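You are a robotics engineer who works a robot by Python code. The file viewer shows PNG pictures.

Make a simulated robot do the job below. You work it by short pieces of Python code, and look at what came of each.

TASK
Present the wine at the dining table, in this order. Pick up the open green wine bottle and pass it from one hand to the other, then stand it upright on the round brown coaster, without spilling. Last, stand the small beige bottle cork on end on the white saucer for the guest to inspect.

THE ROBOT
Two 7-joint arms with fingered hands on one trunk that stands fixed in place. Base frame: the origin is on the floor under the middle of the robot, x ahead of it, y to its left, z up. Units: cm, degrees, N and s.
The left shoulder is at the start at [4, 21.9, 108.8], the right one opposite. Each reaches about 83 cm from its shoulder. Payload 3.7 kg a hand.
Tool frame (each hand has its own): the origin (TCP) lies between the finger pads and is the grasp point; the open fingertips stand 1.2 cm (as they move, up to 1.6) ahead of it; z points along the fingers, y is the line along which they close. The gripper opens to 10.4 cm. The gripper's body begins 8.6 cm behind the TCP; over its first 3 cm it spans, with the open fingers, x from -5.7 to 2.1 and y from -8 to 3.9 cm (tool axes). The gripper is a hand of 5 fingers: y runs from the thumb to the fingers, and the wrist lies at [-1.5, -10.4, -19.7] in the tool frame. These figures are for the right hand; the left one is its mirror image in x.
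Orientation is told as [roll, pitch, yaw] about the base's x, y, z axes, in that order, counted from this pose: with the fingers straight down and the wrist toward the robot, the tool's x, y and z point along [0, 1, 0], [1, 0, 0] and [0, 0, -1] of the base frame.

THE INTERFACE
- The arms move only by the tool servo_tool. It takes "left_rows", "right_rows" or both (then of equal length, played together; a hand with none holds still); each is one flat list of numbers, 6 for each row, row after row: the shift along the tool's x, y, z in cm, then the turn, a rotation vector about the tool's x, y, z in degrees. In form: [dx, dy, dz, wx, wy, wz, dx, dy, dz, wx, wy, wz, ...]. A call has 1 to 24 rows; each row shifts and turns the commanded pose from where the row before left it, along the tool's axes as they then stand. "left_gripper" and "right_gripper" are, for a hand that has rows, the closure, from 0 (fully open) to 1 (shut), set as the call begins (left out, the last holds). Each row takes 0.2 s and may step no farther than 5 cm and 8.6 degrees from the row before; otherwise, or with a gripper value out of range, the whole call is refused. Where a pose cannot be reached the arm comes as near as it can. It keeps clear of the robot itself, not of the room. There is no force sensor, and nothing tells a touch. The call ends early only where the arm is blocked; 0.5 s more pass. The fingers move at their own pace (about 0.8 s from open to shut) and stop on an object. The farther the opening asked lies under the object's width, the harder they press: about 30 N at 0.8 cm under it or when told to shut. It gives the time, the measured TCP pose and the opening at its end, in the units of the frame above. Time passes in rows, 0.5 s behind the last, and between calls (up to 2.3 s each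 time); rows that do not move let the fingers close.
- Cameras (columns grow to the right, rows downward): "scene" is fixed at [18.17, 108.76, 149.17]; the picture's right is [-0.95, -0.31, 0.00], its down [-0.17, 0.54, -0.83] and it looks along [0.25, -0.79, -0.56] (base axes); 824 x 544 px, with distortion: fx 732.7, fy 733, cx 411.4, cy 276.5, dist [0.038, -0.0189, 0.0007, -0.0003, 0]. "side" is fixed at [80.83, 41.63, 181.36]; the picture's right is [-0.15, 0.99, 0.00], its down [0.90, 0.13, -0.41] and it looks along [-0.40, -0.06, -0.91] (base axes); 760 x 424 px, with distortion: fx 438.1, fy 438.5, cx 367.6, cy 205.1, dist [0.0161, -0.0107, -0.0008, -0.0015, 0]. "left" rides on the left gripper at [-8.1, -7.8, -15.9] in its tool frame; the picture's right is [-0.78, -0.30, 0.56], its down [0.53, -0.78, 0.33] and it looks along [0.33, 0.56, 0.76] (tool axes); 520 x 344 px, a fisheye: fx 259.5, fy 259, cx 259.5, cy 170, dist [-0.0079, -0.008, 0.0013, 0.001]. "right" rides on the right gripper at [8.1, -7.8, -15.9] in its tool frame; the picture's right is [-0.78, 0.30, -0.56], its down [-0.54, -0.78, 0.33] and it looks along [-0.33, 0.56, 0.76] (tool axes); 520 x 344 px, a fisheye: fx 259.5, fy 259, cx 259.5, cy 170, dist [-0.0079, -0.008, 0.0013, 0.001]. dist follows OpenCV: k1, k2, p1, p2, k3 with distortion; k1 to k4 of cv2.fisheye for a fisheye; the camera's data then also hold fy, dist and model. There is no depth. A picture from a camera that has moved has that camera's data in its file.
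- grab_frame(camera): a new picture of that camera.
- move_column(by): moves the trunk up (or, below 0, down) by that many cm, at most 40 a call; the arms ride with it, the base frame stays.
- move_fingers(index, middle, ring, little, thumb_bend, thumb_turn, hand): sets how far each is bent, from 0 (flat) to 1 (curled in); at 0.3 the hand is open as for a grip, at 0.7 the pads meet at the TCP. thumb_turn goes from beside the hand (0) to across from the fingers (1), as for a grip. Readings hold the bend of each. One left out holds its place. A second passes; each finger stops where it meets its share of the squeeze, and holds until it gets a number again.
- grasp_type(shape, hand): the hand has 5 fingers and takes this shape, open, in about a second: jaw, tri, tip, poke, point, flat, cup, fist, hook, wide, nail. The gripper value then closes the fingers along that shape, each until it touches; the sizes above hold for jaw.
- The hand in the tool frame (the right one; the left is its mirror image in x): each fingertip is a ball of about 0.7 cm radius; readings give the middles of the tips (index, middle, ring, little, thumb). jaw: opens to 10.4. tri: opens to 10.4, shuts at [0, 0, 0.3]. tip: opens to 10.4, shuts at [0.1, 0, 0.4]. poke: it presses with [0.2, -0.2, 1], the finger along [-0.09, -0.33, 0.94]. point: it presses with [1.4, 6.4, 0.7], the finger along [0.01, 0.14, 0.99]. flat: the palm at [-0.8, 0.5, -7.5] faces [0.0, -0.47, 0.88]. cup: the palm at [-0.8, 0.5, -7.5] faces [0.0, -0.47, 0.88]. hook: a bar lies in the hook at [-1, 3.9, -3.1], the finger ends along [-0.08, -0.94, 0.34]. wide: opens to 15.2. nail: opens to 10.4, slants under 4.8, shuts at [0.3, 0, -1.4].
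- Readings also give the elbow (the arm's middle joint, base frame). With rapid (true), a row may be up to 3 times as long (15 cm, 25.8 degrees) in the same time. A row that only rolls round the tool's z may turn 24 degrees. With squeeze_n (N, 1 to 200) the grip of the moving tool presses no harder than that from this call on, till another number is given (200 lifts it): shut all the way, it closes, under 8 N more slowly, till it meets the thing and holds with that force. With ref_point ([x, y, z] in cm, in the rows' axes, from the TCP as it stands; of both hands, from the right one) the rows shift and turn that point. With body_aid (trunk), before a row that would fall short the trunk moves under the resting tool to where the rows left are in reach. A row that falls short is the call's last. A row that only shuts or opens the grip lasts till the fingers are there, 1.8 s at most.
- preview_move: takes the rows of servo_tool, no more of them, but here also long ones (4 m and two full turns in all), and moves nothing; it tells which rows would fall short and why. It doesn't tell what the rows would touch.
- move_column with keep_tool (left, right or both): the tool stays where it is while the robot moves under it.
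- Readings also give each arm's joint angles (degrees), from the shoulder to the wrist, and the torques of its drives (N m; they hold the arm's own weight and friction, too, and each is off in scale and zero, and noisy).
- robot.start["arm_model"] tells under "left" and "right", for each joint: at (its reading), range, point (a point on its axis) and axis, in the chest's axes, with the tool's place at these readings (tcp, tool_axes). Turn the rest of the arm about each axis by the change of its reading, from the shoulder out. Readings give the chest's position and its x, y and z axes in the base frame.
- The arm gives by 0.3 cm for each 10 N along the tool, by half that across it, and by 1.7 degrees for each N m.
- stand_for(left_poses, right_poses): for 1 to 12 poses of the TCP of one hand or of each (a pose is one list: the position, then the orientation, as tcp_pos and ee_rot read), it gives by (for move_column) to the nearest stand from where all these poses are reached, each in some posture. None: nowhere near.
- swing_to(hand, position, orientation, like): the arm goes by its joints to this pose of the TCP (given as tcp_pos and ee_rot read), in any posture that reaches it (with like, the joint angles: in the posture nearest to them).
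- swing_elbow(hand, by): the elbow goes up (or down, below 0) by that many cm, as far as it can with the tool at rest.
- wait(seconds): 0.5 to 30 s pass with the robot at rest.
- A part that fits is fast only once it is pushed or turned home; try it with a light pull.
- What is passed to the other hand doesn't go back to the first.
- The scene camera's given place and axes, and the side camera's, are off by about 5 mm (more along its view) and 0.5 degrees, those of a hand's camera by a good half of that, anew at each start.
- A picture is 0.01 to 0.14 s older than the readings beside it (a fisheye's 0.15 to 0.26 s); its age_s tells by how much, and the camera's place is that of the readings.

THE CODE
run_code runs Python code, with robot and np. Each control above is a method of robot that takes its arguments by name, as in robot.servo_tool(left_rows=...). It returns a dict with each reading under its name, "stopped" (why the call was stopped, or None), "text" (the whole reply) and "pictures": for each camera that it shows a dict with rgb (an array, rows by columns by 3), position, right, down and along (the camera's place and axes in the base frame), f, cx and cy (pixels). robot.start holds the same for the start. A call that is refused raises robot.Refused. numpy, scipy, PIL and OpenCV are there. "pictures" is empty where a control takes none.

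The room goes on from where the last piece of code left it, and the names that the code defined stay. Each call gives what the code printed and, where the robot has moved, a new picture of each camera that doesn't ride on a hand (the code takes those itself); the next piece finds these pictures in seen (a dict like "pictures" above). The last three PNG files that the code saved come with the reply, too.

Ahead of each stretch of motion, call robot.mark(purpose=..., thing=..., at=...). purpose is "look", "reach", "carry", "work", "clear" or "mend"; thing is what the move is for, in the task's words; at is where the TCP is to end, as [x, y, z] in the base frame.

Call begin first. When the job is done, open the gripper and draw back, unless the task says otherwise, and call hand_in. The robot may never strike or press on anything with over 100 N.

Request:
begin()

```text
The code runs in /workdir/runs/start0.
t: 0.0
left_tcp_pos: [39.1, 44.27, 105.32]
left_ee_rot: [0.0, 0.1, 0.0]
left_width: 10.34
left_shape: jaw
left_bend: [0.3, 0.3, 0.3, 0.3, 0.3, 0.97]
left_fingertips: [[-0.66, 5.79, 0.19], [1.09, 5.88, 0.41], [2.78, 5.9, -0.03], [4.32, 5.71, -1.96], [-0.04, -5.82, 0.16]]
left_joint angles: [9.7, 87.5, 26.1, 111.2, 87.4, -89.7, 20.1]
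left_joint torques: [5.32, 12.65, 5.44, -1.32, -0.29, 0.63, 0.19]
left_elbow: [5.97, 53.42, 108.45]
right_tcp_pos: [55.07, 3.34, 108.49]
right_ee_rot: [0.1, 0.1, -0.1]
right_width: 10.34
right_shape: jaw
right_bend: [0.3, 0.3, 0.3, 0.3, 0.3, 0.97]
right_fingertips: [[0.61, 5.85, 0.23], [-1.17, 5.82, 0.34], [-2.84, 5.95, -0.01], [-4.32, 5.68, -1.92], [0.02, -5.88, 0.21]]
right_joint angles: [116.9, 8.4, -91.8, 75.5, -98.9, 84.3, -112.2]
right_joint torques: [14.75, 3.0, 6.18, -1.78, -0.74, -0.53, 0.01]
right_elbow: [32.26, -24.41, 123.31]
trunk travel left (down, up): [-32.5, 14.6]
chest position: [0.09, 0.25, 108.69]
chest axes: [[1.0, 0.0, -0.0013], [0.0, 1.0, -0.0022], [0.0013, 0.0022, 1.0]]
at 0 s; pictures: scene, side
```

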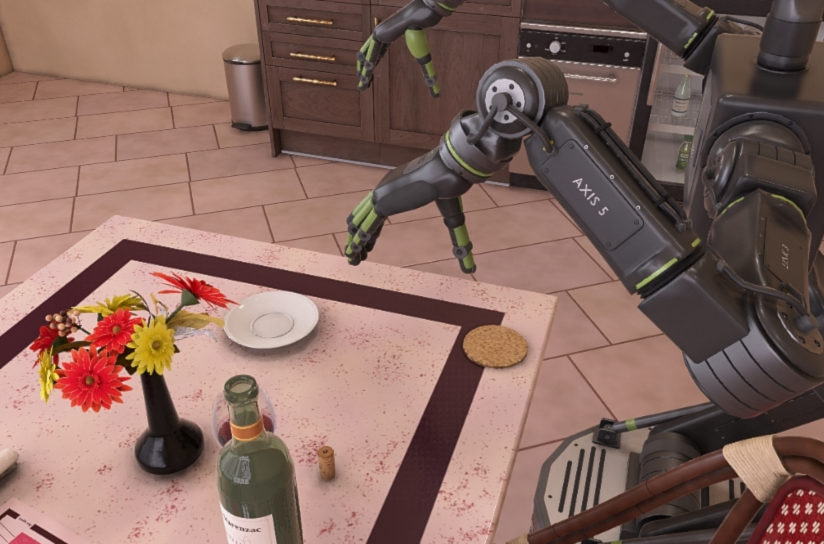

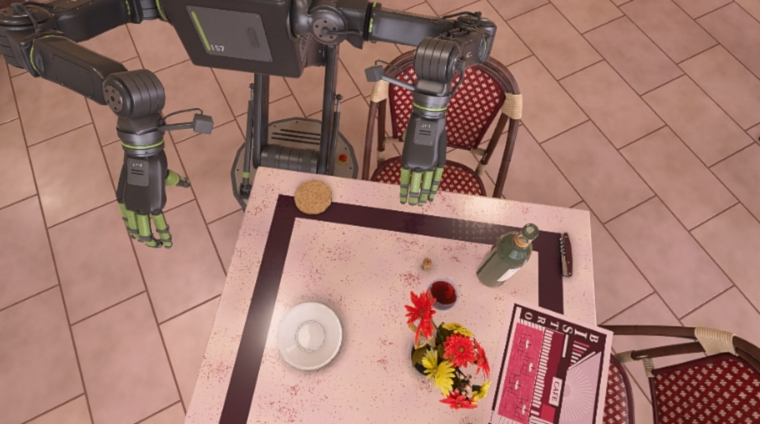

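```python
import numpy as np, cv2, json
from PIL import Image
s=robot.start
print(s.keys())
for k,v in s['pictures'].items():
    print(k,{a:(b if a!='rgb' else b.shape) for a,b in v.items()})
print(json.dumps(s['arm_model'],default=lambda o:o.tolist()))
P0=s['pictures']
for c in ['left','right']:
    g=robot.grab_frame(camera=c)
    print(g.keys(), g['text'])
    P0[c]=g['pictures'][c]
    print({a:(b if a!='rgb' else b.shape) for a,b in P0[c].items()})
Image.fromarray(P0['scene']['rgb']).resize((1648,1088),Image.LANCZOS).save('a.png')
Image.fromarray(P0['side']['rgb']).resize((1520,848),Image.LANCZOS).save('b.png')
Image.fromarray(np.vstack([P0['left']['rgb'],P0['right']['rgb']])).resize((1040,1376),Image.LANCZOS).save('c.png')
```

```text
dict_keys(['stopped', 'text', 't', 'left_tcp_pos', 'left_ee_rot', 'left_width', 'left_shape', 'left_bend', 'left_fingertips', 'left_joint angles', 'left_joint torques', 'left_elbow', 'right_tcp_pos', 'right_ee_rot', 'right_width', 'right_shape', 'right_bend', 'right_fingertips', 'right_joint angles', 'right_joint torques', 'right_elbow', 'trunk travel left (down, up)', 'chest position', 'chest axes', 'pictures', 'arm_model'])
scene {'position': array([ 18.17, 108.76, 149.17]), 'right': array([-0.9522, -0.3054,  0.    ]), 'down': array([-0.1723,  0.5371, -0.8257]), 'along': array([ 0.2522, -0.7863, -0.564 ]), 'f': 732.7, 'cx': 411.4, 'cy': 276.5, 'fy': 733.0, 'dist': array([ 0.038 , -0.0189,  0.0007, -0.0003,  0.    ]), 'model': 'radial', 'age_s': 0.108, 'rgb': (544, 824, 3)}
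right {'position': array([ 47.22,  11.46, 124.38]), 'right': array([ 0.2968, -0.7769,  0.5551]), 'down': array([-0.7779, -0.534 , -0.3314]), 'along': array([ 0.554 , -0.3334, -0.7629]), 'f': 259.5, 'cx': 259.5, 'cy': 170.0, 'fy': 259.0, 'dist': array([-0.0079, -0.008 ,  0.0013,  0.001 ]), 'model': 'fisheye', 'age_s': 0.182, 'rgb': (344, 520, 3)}
left {'position': array([ 31.24,  36.33, 121.33]), 'right': array([-0.2958, -0.7776, -0.555 ]), 'down': array([-0.778 ,  0.5331, -0.3323]), 'along': array([ 0.5542,  0.3334, -0.7626]), 'f': 259.5, 'cx': 259.5, 'cy': 170.0, 'fy': 259.0, 'dist': array([-0.0079, -0.008 ,  0.0013,  0.001 ]), 'model': 'fisheye', 'age_s': 0.183, 'rgb': (344, 520, 3)}
side {'position': array([ 80.83,  41.63, 181.36]), 'right': array([-0.1474,  0.9891,  0.    ]), 'down': array([ 0.9037,  0.1347, -0.4065]), 'along': array([-0.402 , -0.0599, -0.9137]), 'f': 438.1, 'cx': 367.6, 'cy': 205.1, 'fy': 438.5, 'dist': array([ 0.0161, -0.0107, -0.0008, -0.0015,  0.    ]), 'model': 'radial', 'age_s': 0.099, 'rgb': (424, 760, 3)}
{"left": {"at": [9.68, 87.52, 26.13, 111.17, 87.44, -89.68, 20.05], "range": [[-66.0, 170.0], [-23.0, 147.0], [-147.0, 147.0], [2.0, 144.0], [-164.0, 164.0], [-115.0, 115.0], [-172.0, 172.0]], "point": [[3.86, 14.82, 0.1], [3.86, 21.67, 0.11], [3.93, 31.18, -0.27], [5.71, 53.4, 0.0], [13.37, 52.05, 5.6], [28.36, 45.2, 16.77], [31.67, 45.22, 12.38]], "axis": [[0.0, -1.0, -0.0022], [0.9856, -0.0004, 0.1693], [-0.0073, -0.9992, 0.0405], [0.586, -0.0371, -0.8095], [-0.753, 0.3442, -0.5608], [-0.273, -0.9389, -0.2097], [-0.603, -0.0028, 0.7978]], "slides": [false, false, false, false, false, false, false], "tcp": [38.83, 43.77, -2.95], "tool_axes": [[-0.0005, 1.0, 0.0031], [1.0, 0.0005, 0.0014], [0.0014, 0.0031, -1.0]]}, "right": {"at": [116.86,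 8.4, -91.75, 75.46, -98.94, 84.35, -112.23], "range": [[-66.0, 170.0], [-23.0, 147.0], [-147.0, 147.0], [2.0, 144.0], [-164.0, 164.0], [-115.0, 115.0], [-172.0, 172.0]], "point": [[3.86, -15.3, 0.03], [3.86, -22.15, 0.02], [12.25, -23.55, 4.28], [32.12, -24.84, 14.3], [37.14, -17.0, 16.58], [44.32, 1.32, 19.6], [47.64, 1.33, 15.22]], "axis": [[0.0, -1.0, -0.0022], [0.453, 0.002, -0.8915], [0.8819, -0.147, 0.4478], [-0.4488, 0.0283, 0.8932], [0.3608, 0.9202, 0.1522], [-0.7379, 0.3814, -0.5569], [0.6032, 0.0024, -0.7976]], "slides": [false, false, false, false, false, false, false], "tcp": [54.8, 2.89, -0.1], "tool_axes": [[0.0012, 1.0, 0.004], [1.0, -0.0012, 0.0017], [0.0017, 0.004, -1.0]]}}
dict_keys(['stopped', 'text', 'taken', 'pictures']) taken
{'position': array([ 31.24,  36.33, 121.33]), 'right': array([-0.2958, -0.7776, -0.555 ]), 'down': array([-0.778 ,  0.5331, -0.3323]), 'along': array([ 0.5542,  0.3334, -0.7626]), 'f': 259.5, 'cx': 259.5, 'cy': 170.0, 'fy': 259.0, 'dist': array([-0.0079, -0.008 ,  0.0013,  0.001 ]), 'model': 'fisheye', 'age_s': 0.183, 'rgb': (344, 520, 3)}
dict_keys(['stopped', 'text', 'taken', 'pictures']) taken
{'position': array([ 47.22,  11.46, 124.38]), 'right': array([ 0.2968, -0.7769,  0.5551]), 'down': array([-0.7779, -0.534 , -0.3314]), 'along': array([ 0.554 , -0.3334, -0.7629]), 'f': 259.5, 'cx': 259.5, 'cy': 170.0, 'fy': 259.0, 'dist': array([-0.0079, -0.008 ,  0.0013,  0.001 ]), 'model': 'fisheye', 'age_s': 0.182, 'rgb': (344, 520, 3)}
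at 0 s; pictures: a.png, b.png, c.png
```

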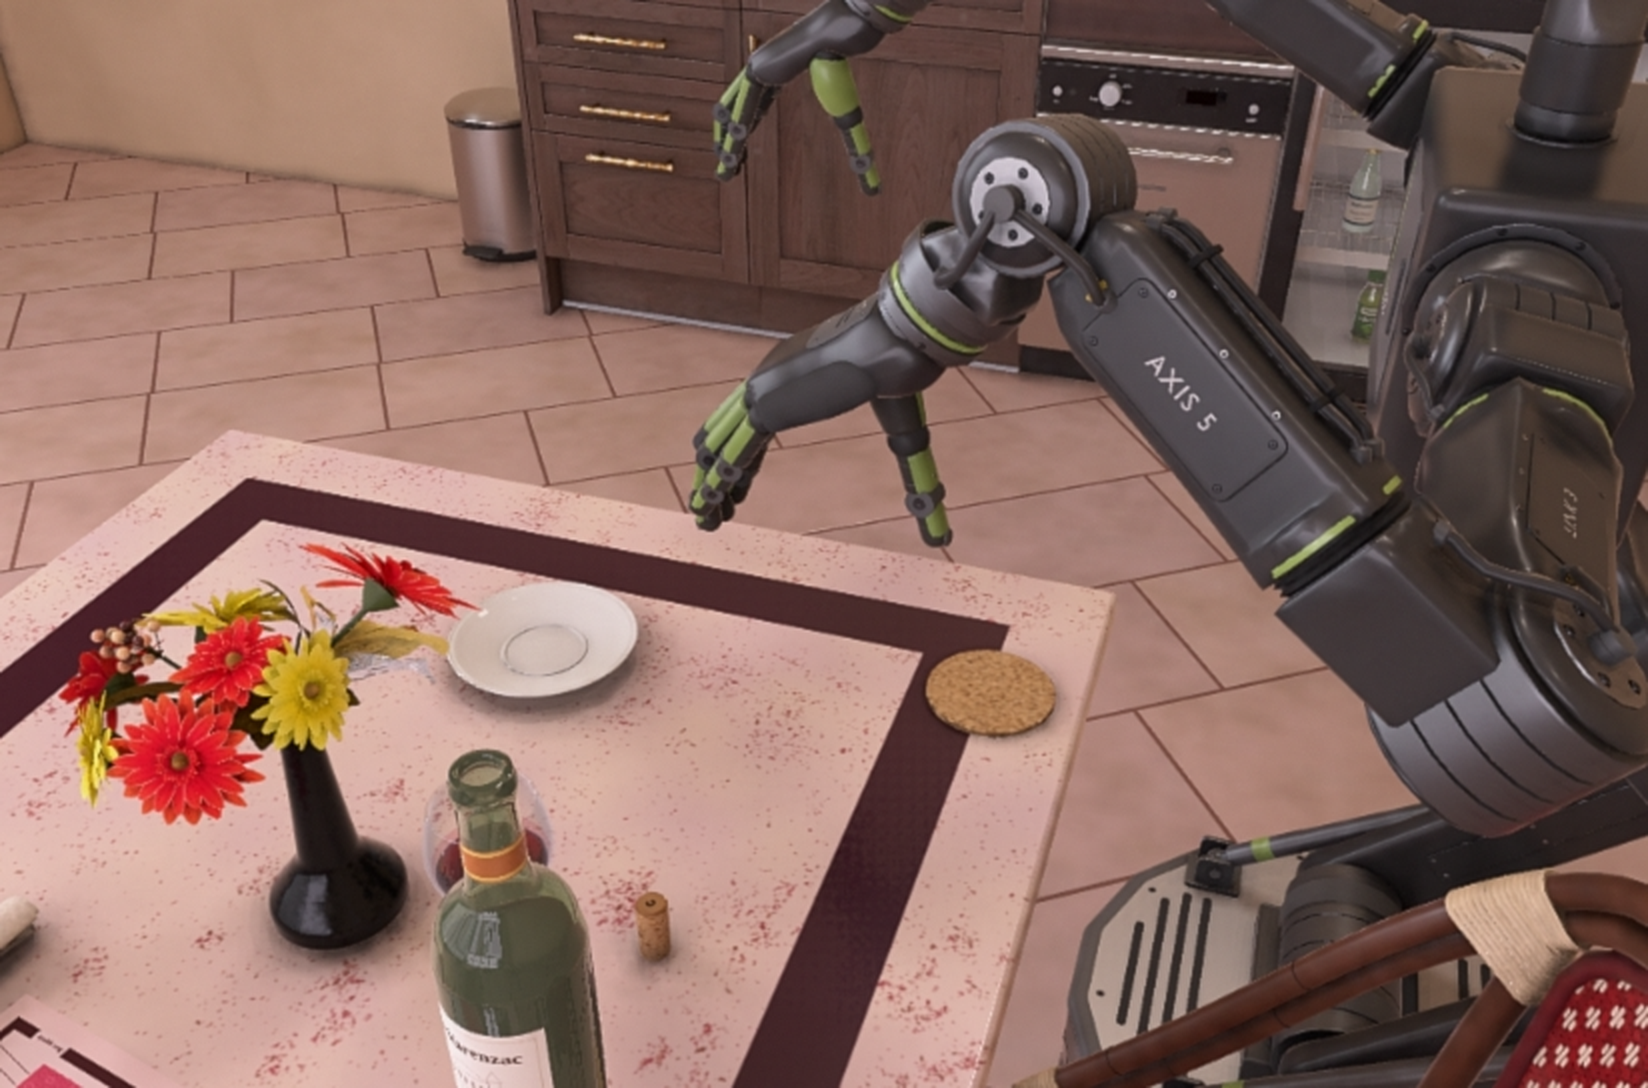

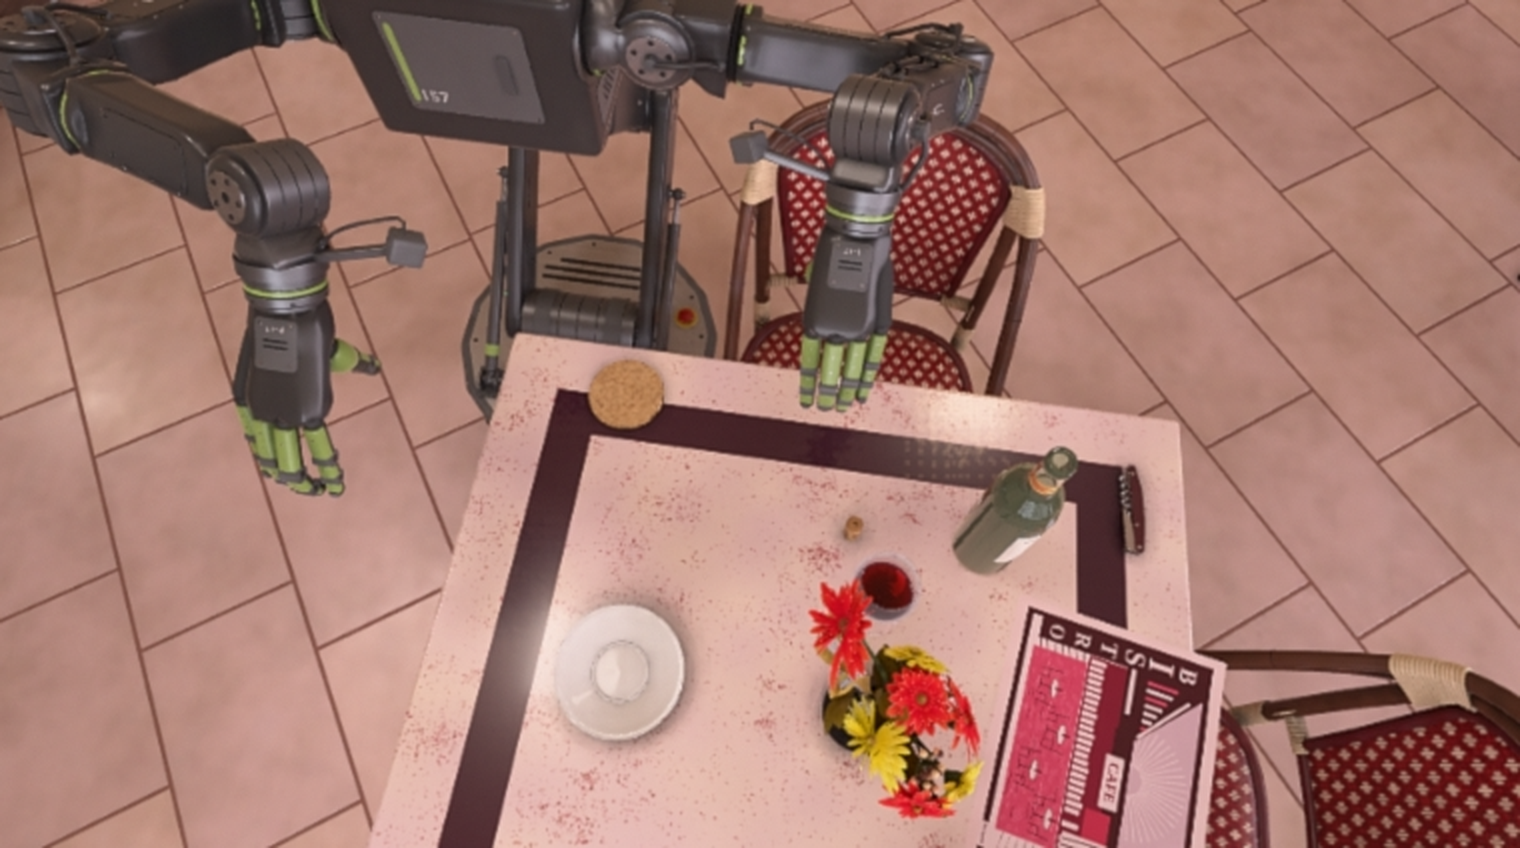

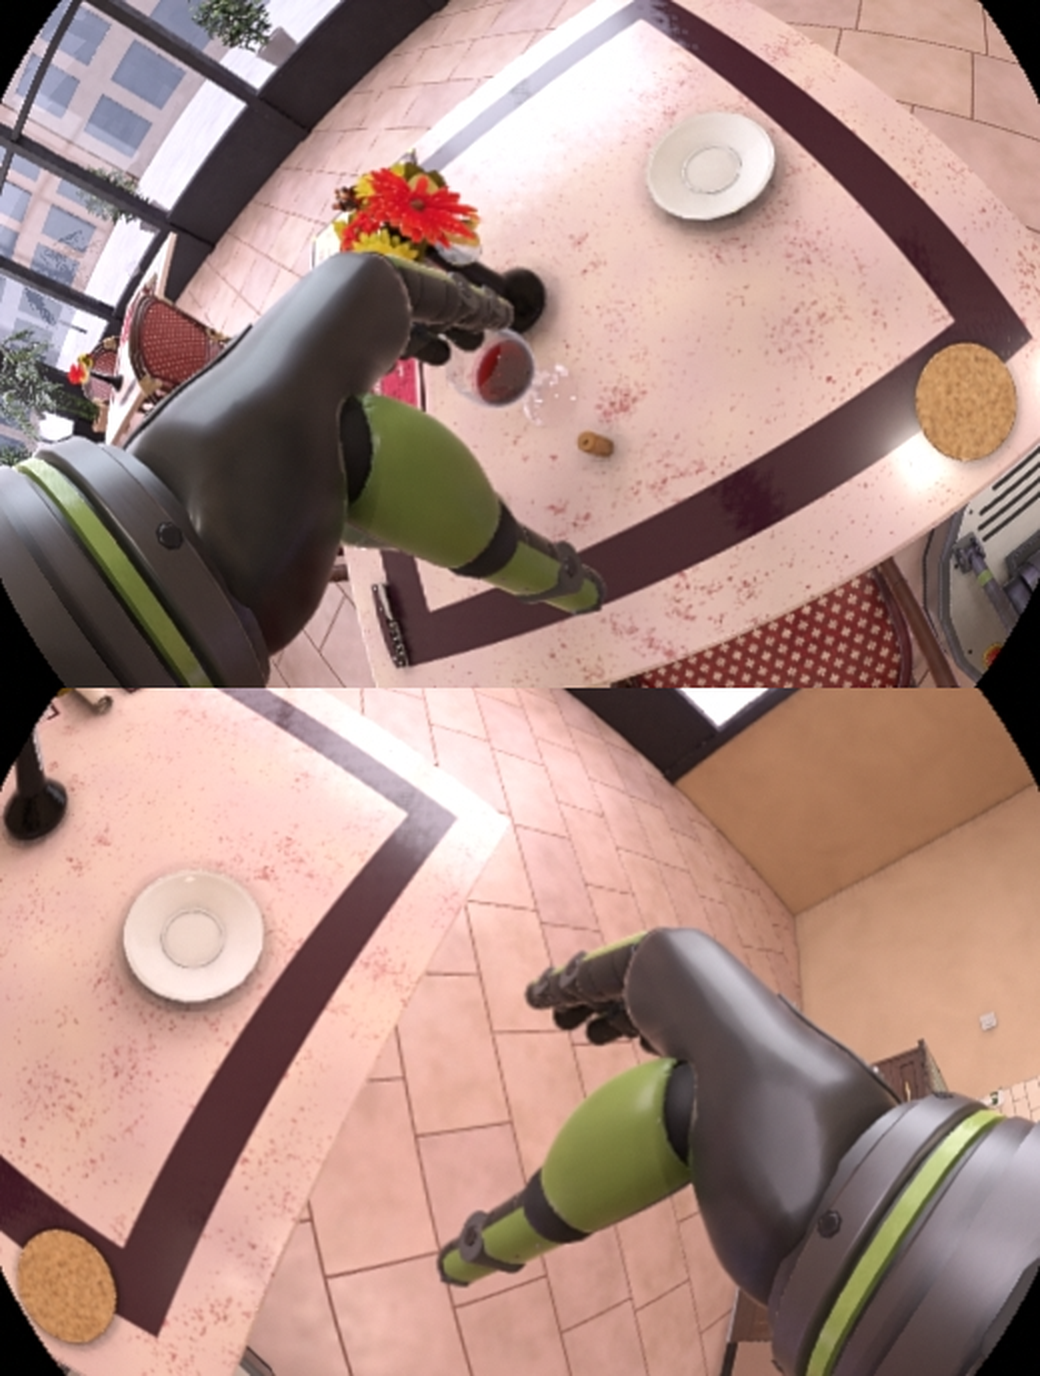

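```python
from scipy.spatial.transform import Rotation as Rot
from scipy.optimize import least_squares
def KD(c):
    return np.array([[c['f'],0,c['cx']],[0,c['fy'],c['cy']],[0,0,1.]]), np.array(c['dist'],float)
def camR(c):
    M=np.array([c['right'],c['down'],c['along']],float)
    u,_,vt=np.linalg.svd(M); return u@vt
def ray(c,uv):
    K,D=KD(c); p=np.array(uv,float).reshape(1,1,2)
    n=(cv2.fisheye.undistortPoints(p,K,D) if c['model']=='fisheye' else cv2.undistortPoints(p,K,D)).ravel()
    d=camR(c).T@np.array([n[0],n[1],1.]); return np.array(c['position'],float), d/np.linalg.norm(d)
def proj(c,X):
    X=np.atleast_2d(np.array(X,float)); Y=(X-np.array(c['position']))@camR(c).T
    K,D=KD(c)
    if c['model']=='fisheye':
        r=np.hypot(Y[:,0],Y[:,1]); th=np.arctan2(r,Y[:,2])
        td=th*(1+D[0]*th**2+D[1]*th**4+D[2]*th**6+D[3]*th**8)
        return np.c_[K[0,0]*td*Y[:,0]/r+K[0,2],K[1,1]*td*Y[:,1]/r+K[1,2]]
    return cv2.projectPoints(Y.reshape(-1,1,3),np.zeros(3),np.zeros(3),K,D)[0].reshape(-1,2)
def tri(obs):
    A=np.zeros((3,3));b=np.zeros(3);rs=[]
    for c,uv in obs:
        o,d=ray(c,uv);M=np.eye(3)-np.outer(d,d);A+=M;b+=M@o;rs.append((o,M))
    X=np.linalg.solve(A,b)
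    return X.round(2),[round(float(np.linalg.norm(M@(X-o))),2) for o,M in rs]
def onz(c,uv,z):
    o,d=ray(c,uv); return o+d*(z-o[2])/d[2]
def crop(c,box,s=6,name=None,grid=10,pts=None):
    im=Image.fromarray(c['rgb']).crop(box).resize(((box[2]-box[0])*s,(box[3]-box[1])*s),Image.BICUBIC)
    a=np.array(im).copy()
    if grid:
        for x in range((box[0]//grid+1)*grid,box[2],grid):
            X=int((x-box[0]+.5)*s); cv2.line(a,(X,0),(X,8),(0,0,255),1); cv2.putText(a,str(x),(X-12,20),0,.38,(0,0,255),1)
        for y in range((box[1]//grid+1)*grid,box[3],grid):
            Y=int((y-box[1]+.5)*s); cv2.line(a,(0,Y),(8,Y),(0,0,255),1); cv2.putText(a,str(y),(10,Y+4),0,.38,(0,0,255),1)
    if pts is not None:
        for p in pts:
            cv2.circle(a,(int((p[0]-box[0]+.5)*s),int((p[1]-box[1]+.5)*s)),1,(0,255,255),-1)
    if name: Image.fromarray(a).save(name)
    return a
h=lambda x,y:((x+.5)/2-.5,(y+.5)/2-.5)
sc,sd,L,R=P0['scene'],P0['side'],P0['left'],P0['right']
hr=lambda x,y:h(x,y-688)
print('inner corner',tri([(sc,h(921,653)),(sd,h(591,435)),(L,h(954,322)),(R,hr(124,1247))]))
print('outer corner',tri([(sc,h(1008,626)),(sd,h(557,389)),(L,h(1032,337)),(R,hr(159,1337))]))
print('far inner',tri([(sc,h(262,519)),(L,h(641,19)),(R,hr(408,812))]))
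print('far outer',tri([(sc,h(247,478)),(R,hr(457,818))]))
print('left inner',tri([(sd,h(1076,503)),(L,h(428,611))]))
print('coaster',tri([(sc,h(990,690)),(sd,h(626,394)),(L,h(966,401)),(R,hr(67,1286))]))
print('saucer',tri([(sc,h(544,651)),(sd,h(621,673)),(L,h(712,170)),(R,hr(192,938))]))
print('cork top',tri([(sc,h(651,903)),(sd,h(855,522)),(L,h(587,441))]))
print('bottle top',tri([(sc,h(482,772)),(sd,h(1060,461))]))
print('wine',tri([(sc,h(490,850)),(sd,h(886,586)),(L,h(503,370))]))
crop(sc,(190,360,350,544),6,'a.png')
crop(sd,(400,210,590,330),7,'b.png')
crop(L,(200,120,340,250),8,'c.png')
```

```text
inner corner (array([39.97, 16.75, 74.82]), [0.65, 0.45, 0.28, 0.48])
outer corner (array([34.01, 10.69, 74.59]), [0.65, 0.4, 0.18, 0.49])
far inner (array([101.24,  17.5 ,  76.3 ]), [0.24, 0.41, 0.3])
far outer (array([107.05,  11.31,  75.95]), [0.01, 0.01])
left inner (array([40.06, 79.51, 75.08]), [0.38, 0.38])
coaster (array([33.57, 20.17, 75.15]), [0.73, 0.45, 0.32, 0.48])
saucer (array([68.83, 26.79, 75.69]), [0.61, 0.6, 0.39, 0.28])
cork top (array([48.06, 51.6 , 79.3 ]), [0.23, 0.36, 0.36])
bottle top (array([ 47.47,  67.35, 104.34]), [0.12, 0.12])
wine (array([56.56, 54.98, 84.4 ]), [0.18, 0.22, 0.25])
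at 0 s; pictures: a.png, b.png, c.png
```

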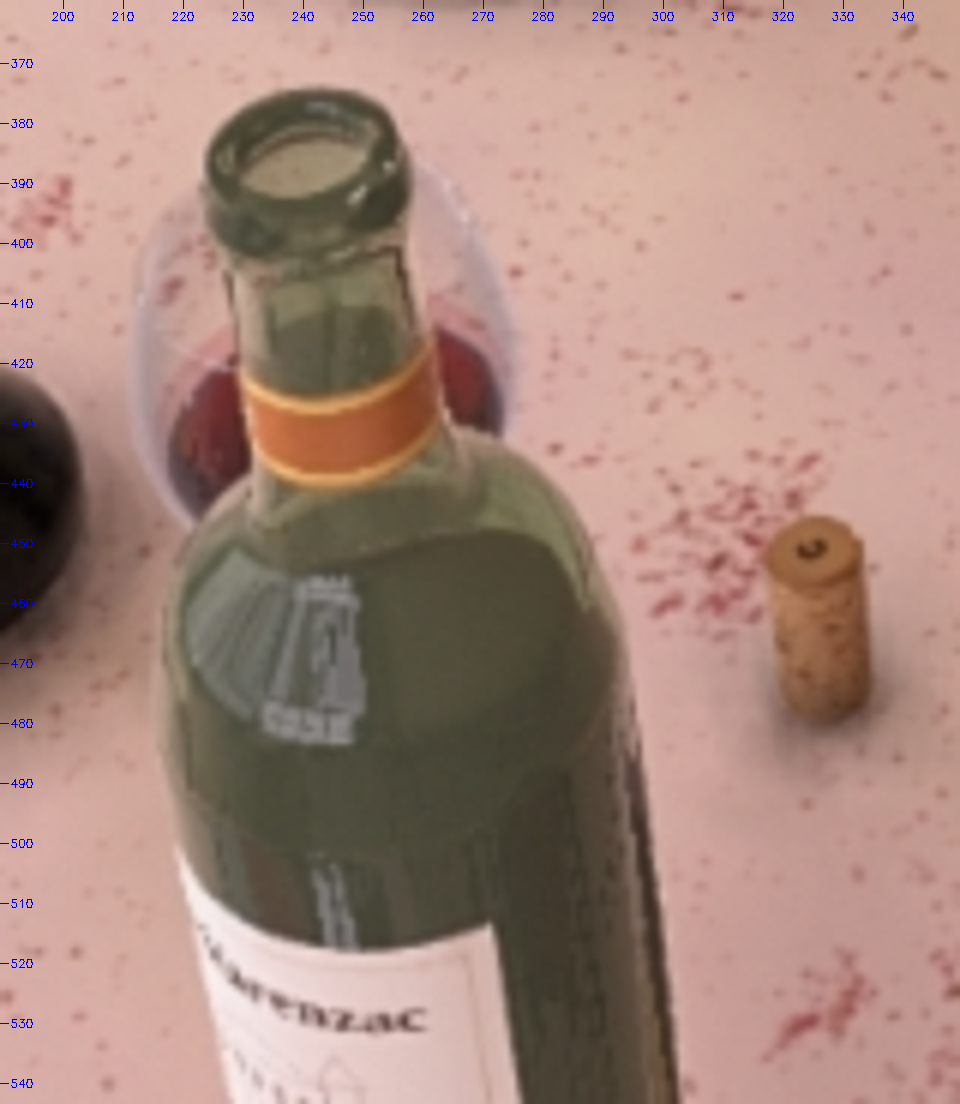

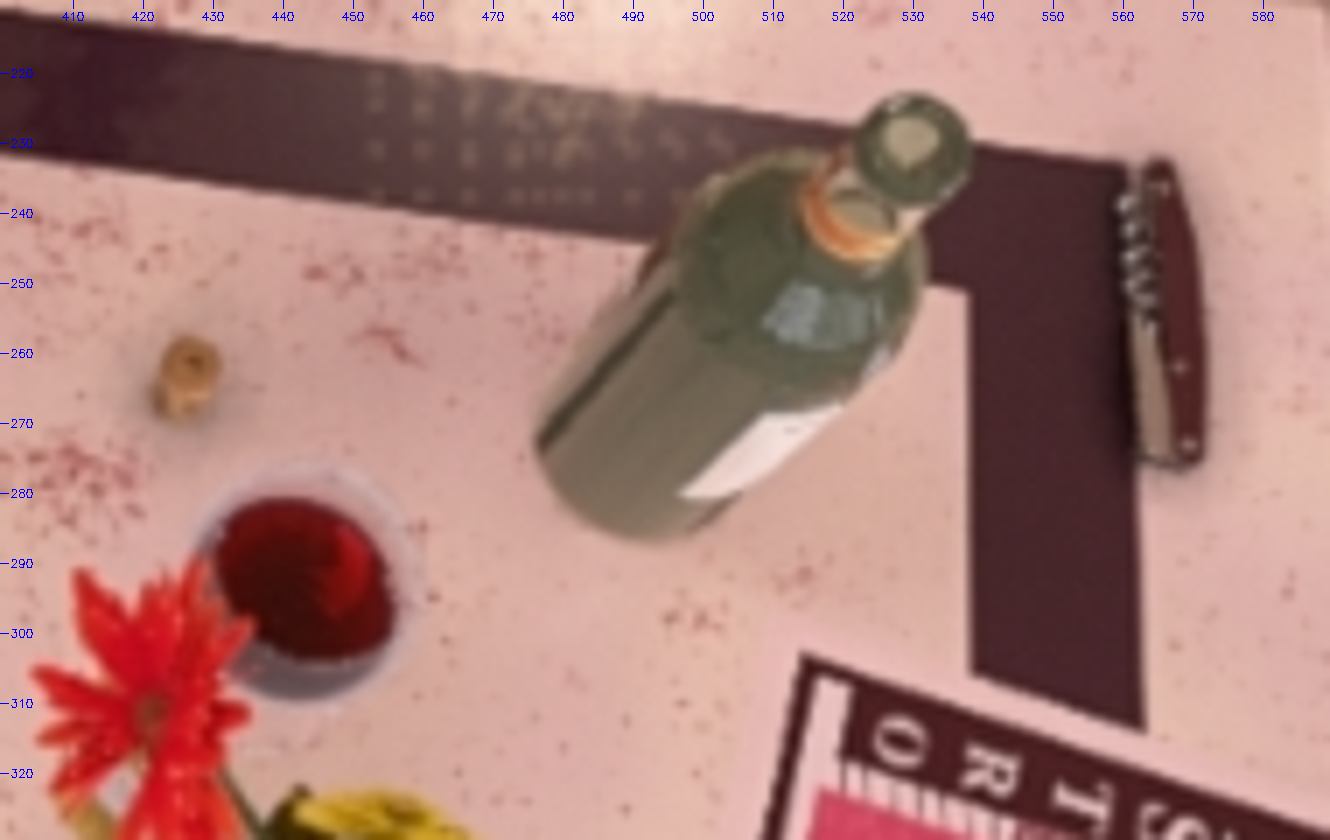

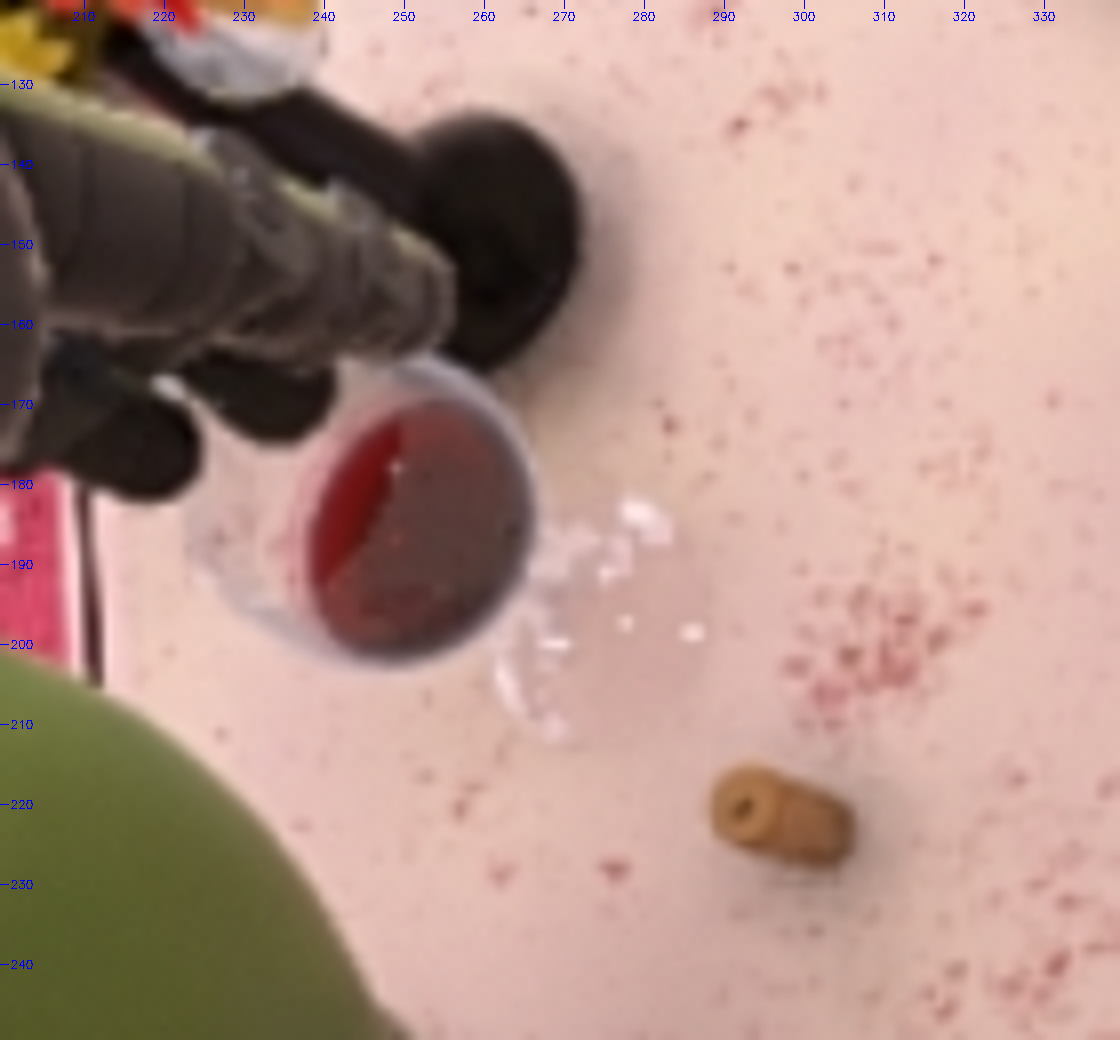

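```python
R0=np.array([[0,1,0],[1,0,0],[0,0,-1.]]).T
def eul2R(e): return Rot.from_euler('xyz',e,degrees=True).as_matrix()@R0
def R2eul(M): return Rot.from_matrix(M@R0.T).as_euler('xyz',degrees=True)
def pose(r,hand): return np.array(r[hand+'_tcp_pos'],float), eul2R(r[hand+'_ee_rot'])
def rect(c,p,M,x=0.3,s=30,yr=(-14,12),zr=(-24,5)):
    ys=np.arange(yr[0],yr[1],1/s); zs=np.arange(zr[0],zr[1],1/s)
    Y,Z=np.meshgrid(ys,zs); X=np.c_[np.full(Y.size,x),Y.ravel(),Z.ravel()]@M.T+p
    uv=proj(c,X).reshape(*Y.shape,2).astype(np.float32)
    a=cv2.remap(c['rgb'],uv[...,0],uv[...,1],cv2.INTER_CUBIC)
    a=(255*(a/255.)**0.7).astype(np.uint8)
    for y in range(yr[0],yr[1],2):
        cv2.line(a,((y-yr[0])*s,0),((y-yr[0])*s,a.shape[0]),(0,160,255),1); cv2.putText(a,str(y),((y-yr[0])*s+2,12),0,.45,(0,0,255),1)
    for z in range(zr[0],zr[1],2):
        cv2.line(a,(0,(z-zr[0])*s),(a.shape[1],(z-zr[0])*s),(0,160,255),1); cv2.putText(a,str(z),(2,(z-zr[0])*s-2),0,.45,(0,0,255),1)
    return a
pr,Mr=pose(s,'right'); pl,Ml=pose(s,'left')
Image.fromarray(np.hstack([rect(sc,pr,Mr),rect(R,pr,Mr)])).save('a.png')
tl=np.array(s['left_fingertips'])@Ml.T+pl; tr=np.array(s['right_fingertips'])@Mr.T+pr
a=crop(sc,(330,20,500,290),4,pts=proj(sc,np.r_[tl,tr]))
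Image.fromarray(a).save('b.png')
a=crop(sd,(100,150,460,260),4,pts=proj(sd,np.r_[tl,tr]))
Image.fromarray(a).save('c.png')
print('chair wrap right',tri([(sc,h(1510,920)),(sd,h(760,180))]))
for z in (80,85,90): print(z,onz(sd,h(1025,210),z),onz(sd,h(900,85),z),onz(sd,h(760,180),z))
for p in [(516,335),(1178,421),(370,847),(1192,650)]: print(onz(sd,h(*p),75))
```

```text
chair wrap right (array([-3.97, 32.63, 75.37]), [0.24, 0.24])
80 [-0.29501177 70.72158156 80.        ] [-20.68116261  51.65477482  80.        ] [3.62113765e-03 3.31154234e+01 8.00000000e+01]
85 [ 3.70681399 69.28651933 85.        ] [-15.67370589  51.16026146  85.        ] [ 3.9907156 33.53544   85.       ]
90 [ 7.70863974 67.85145709 90.        ] [-10.66624917  50.6657481   90.        ] [ 7.97781005 33.95545661 90.        ]
[27.21328979  3.0267379  75.        ]
[26.91885412 92.62915498 75.        ]
[90.99821398  3.16427726 75.        ]
[56.699607   92.62983755 75.        ]
at 0 s; pictures: a.png, b.png, c.png
```

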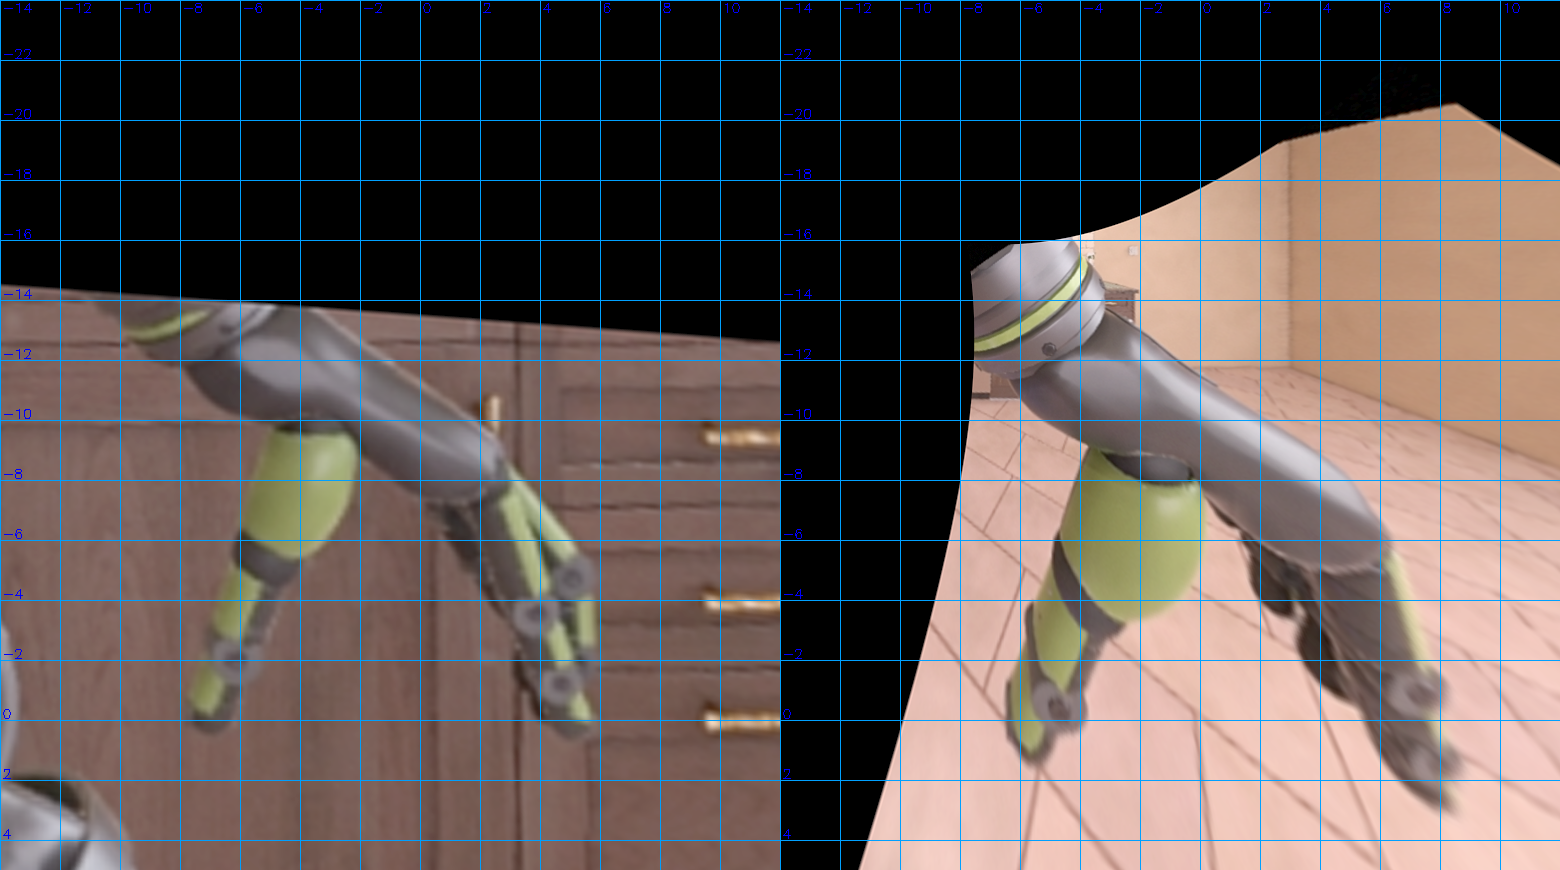

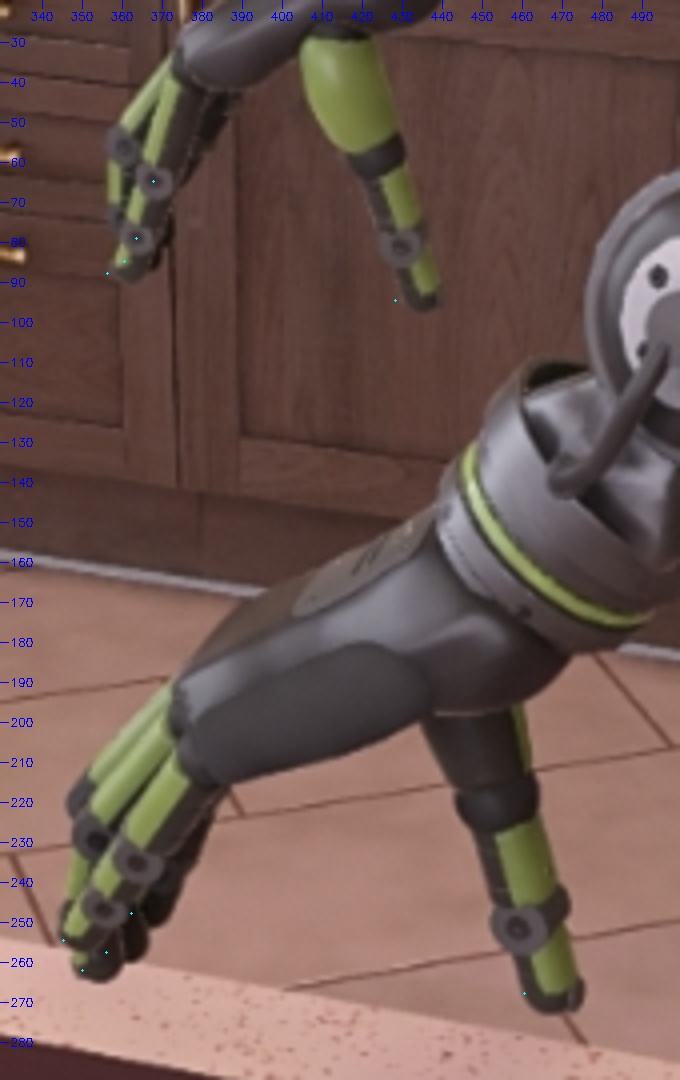

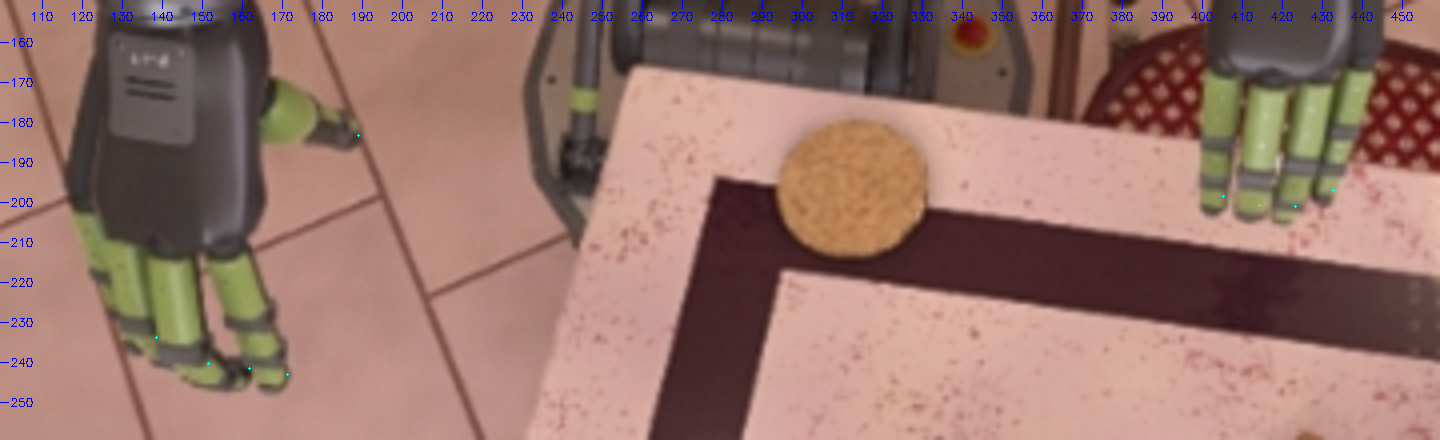

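```python
def ortho(c,z=75,xr=(25,115),yr=(0,95),s=8):
    xs=np.arange(xr[0],xr[1],1/s); ys=np.arange(yr[0],yr[1],1/s)
    Y,X=np.meshgrid(ys,xs); W=np.c_[X.ravel(),Y.ravel(),np.full(X.size,z)]
    uv=proj(c,W).reshape(*X.shape,2).astype(np.float32)
    return cv2.remap(c['rgb'],uv[...,0],uv[...,1],cv2.INTER_CUBIC)
O={k:ortho(P0[k]) for k in ['side','scene','left','right']}
Image.fromarray(np.vstack([np.hstack([O['side'],O['scene']]),np.hstack([O['left'],O['right']])])).save('a.png')
def mont(items,s=12,r=16):
    out=[]
    for c,(u,v) in items:
        u=int(u);v=int(v)
        out.append(crop(c,(u-r,v-r,u+r,v+r),s,grid=5))
    return np.hstack(out)
Image.fromarray(np.vstack([mont([(sc,(434,93)),(sc,(362,86)),(sc,(468,268)),(sc,(354,260))]),mont([(sd,(186,183)),(sd,(167,243)),(sd,(402,200)),(sd,(431,198))]),mont([(L,(296,298)),(L,(250,158)),(R,(226,289)),(R,(269,154))])])).save('b.png')
print(proj(sc,np.r_[tl,tr]).round(1),proj(sd,np.r_[tl,tr]).round(1),proj(L,tl).round(1),proj(R,tr).round(1))
```

```text
[[362.3 248. ]
 [356.  257.5]
 [350.  262.1]
 [345.4 254.7]
 [460.5 267.9]
 [356.5  87.8]
 [360.7  84.8]
 [363.6  79.1]
 [368.   64.8]
 [428.5  94.5]] [[405.4 198.7]
 [414.4 200.8]
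 [423.4 201.2]
 [432.9 197.1]
 [415.  147.4]
 [171.4 243. ]
 [161.9 241.6]
 [151.6 240.3]
 [138.7 233.9]
 [189.1 183.3]] [[251.4 154.4]
 [237.5 165.4]
 [220.6 173.6]
 [194.2 177.4]
 [292.5 288.6]] [[270.6 155. ]
 [284.9 166.8]
 [301.2 174.3]
 [326.8 178.7]
 [228.9 290.4]]
at 0 s; pictures: a.png, b.png
```

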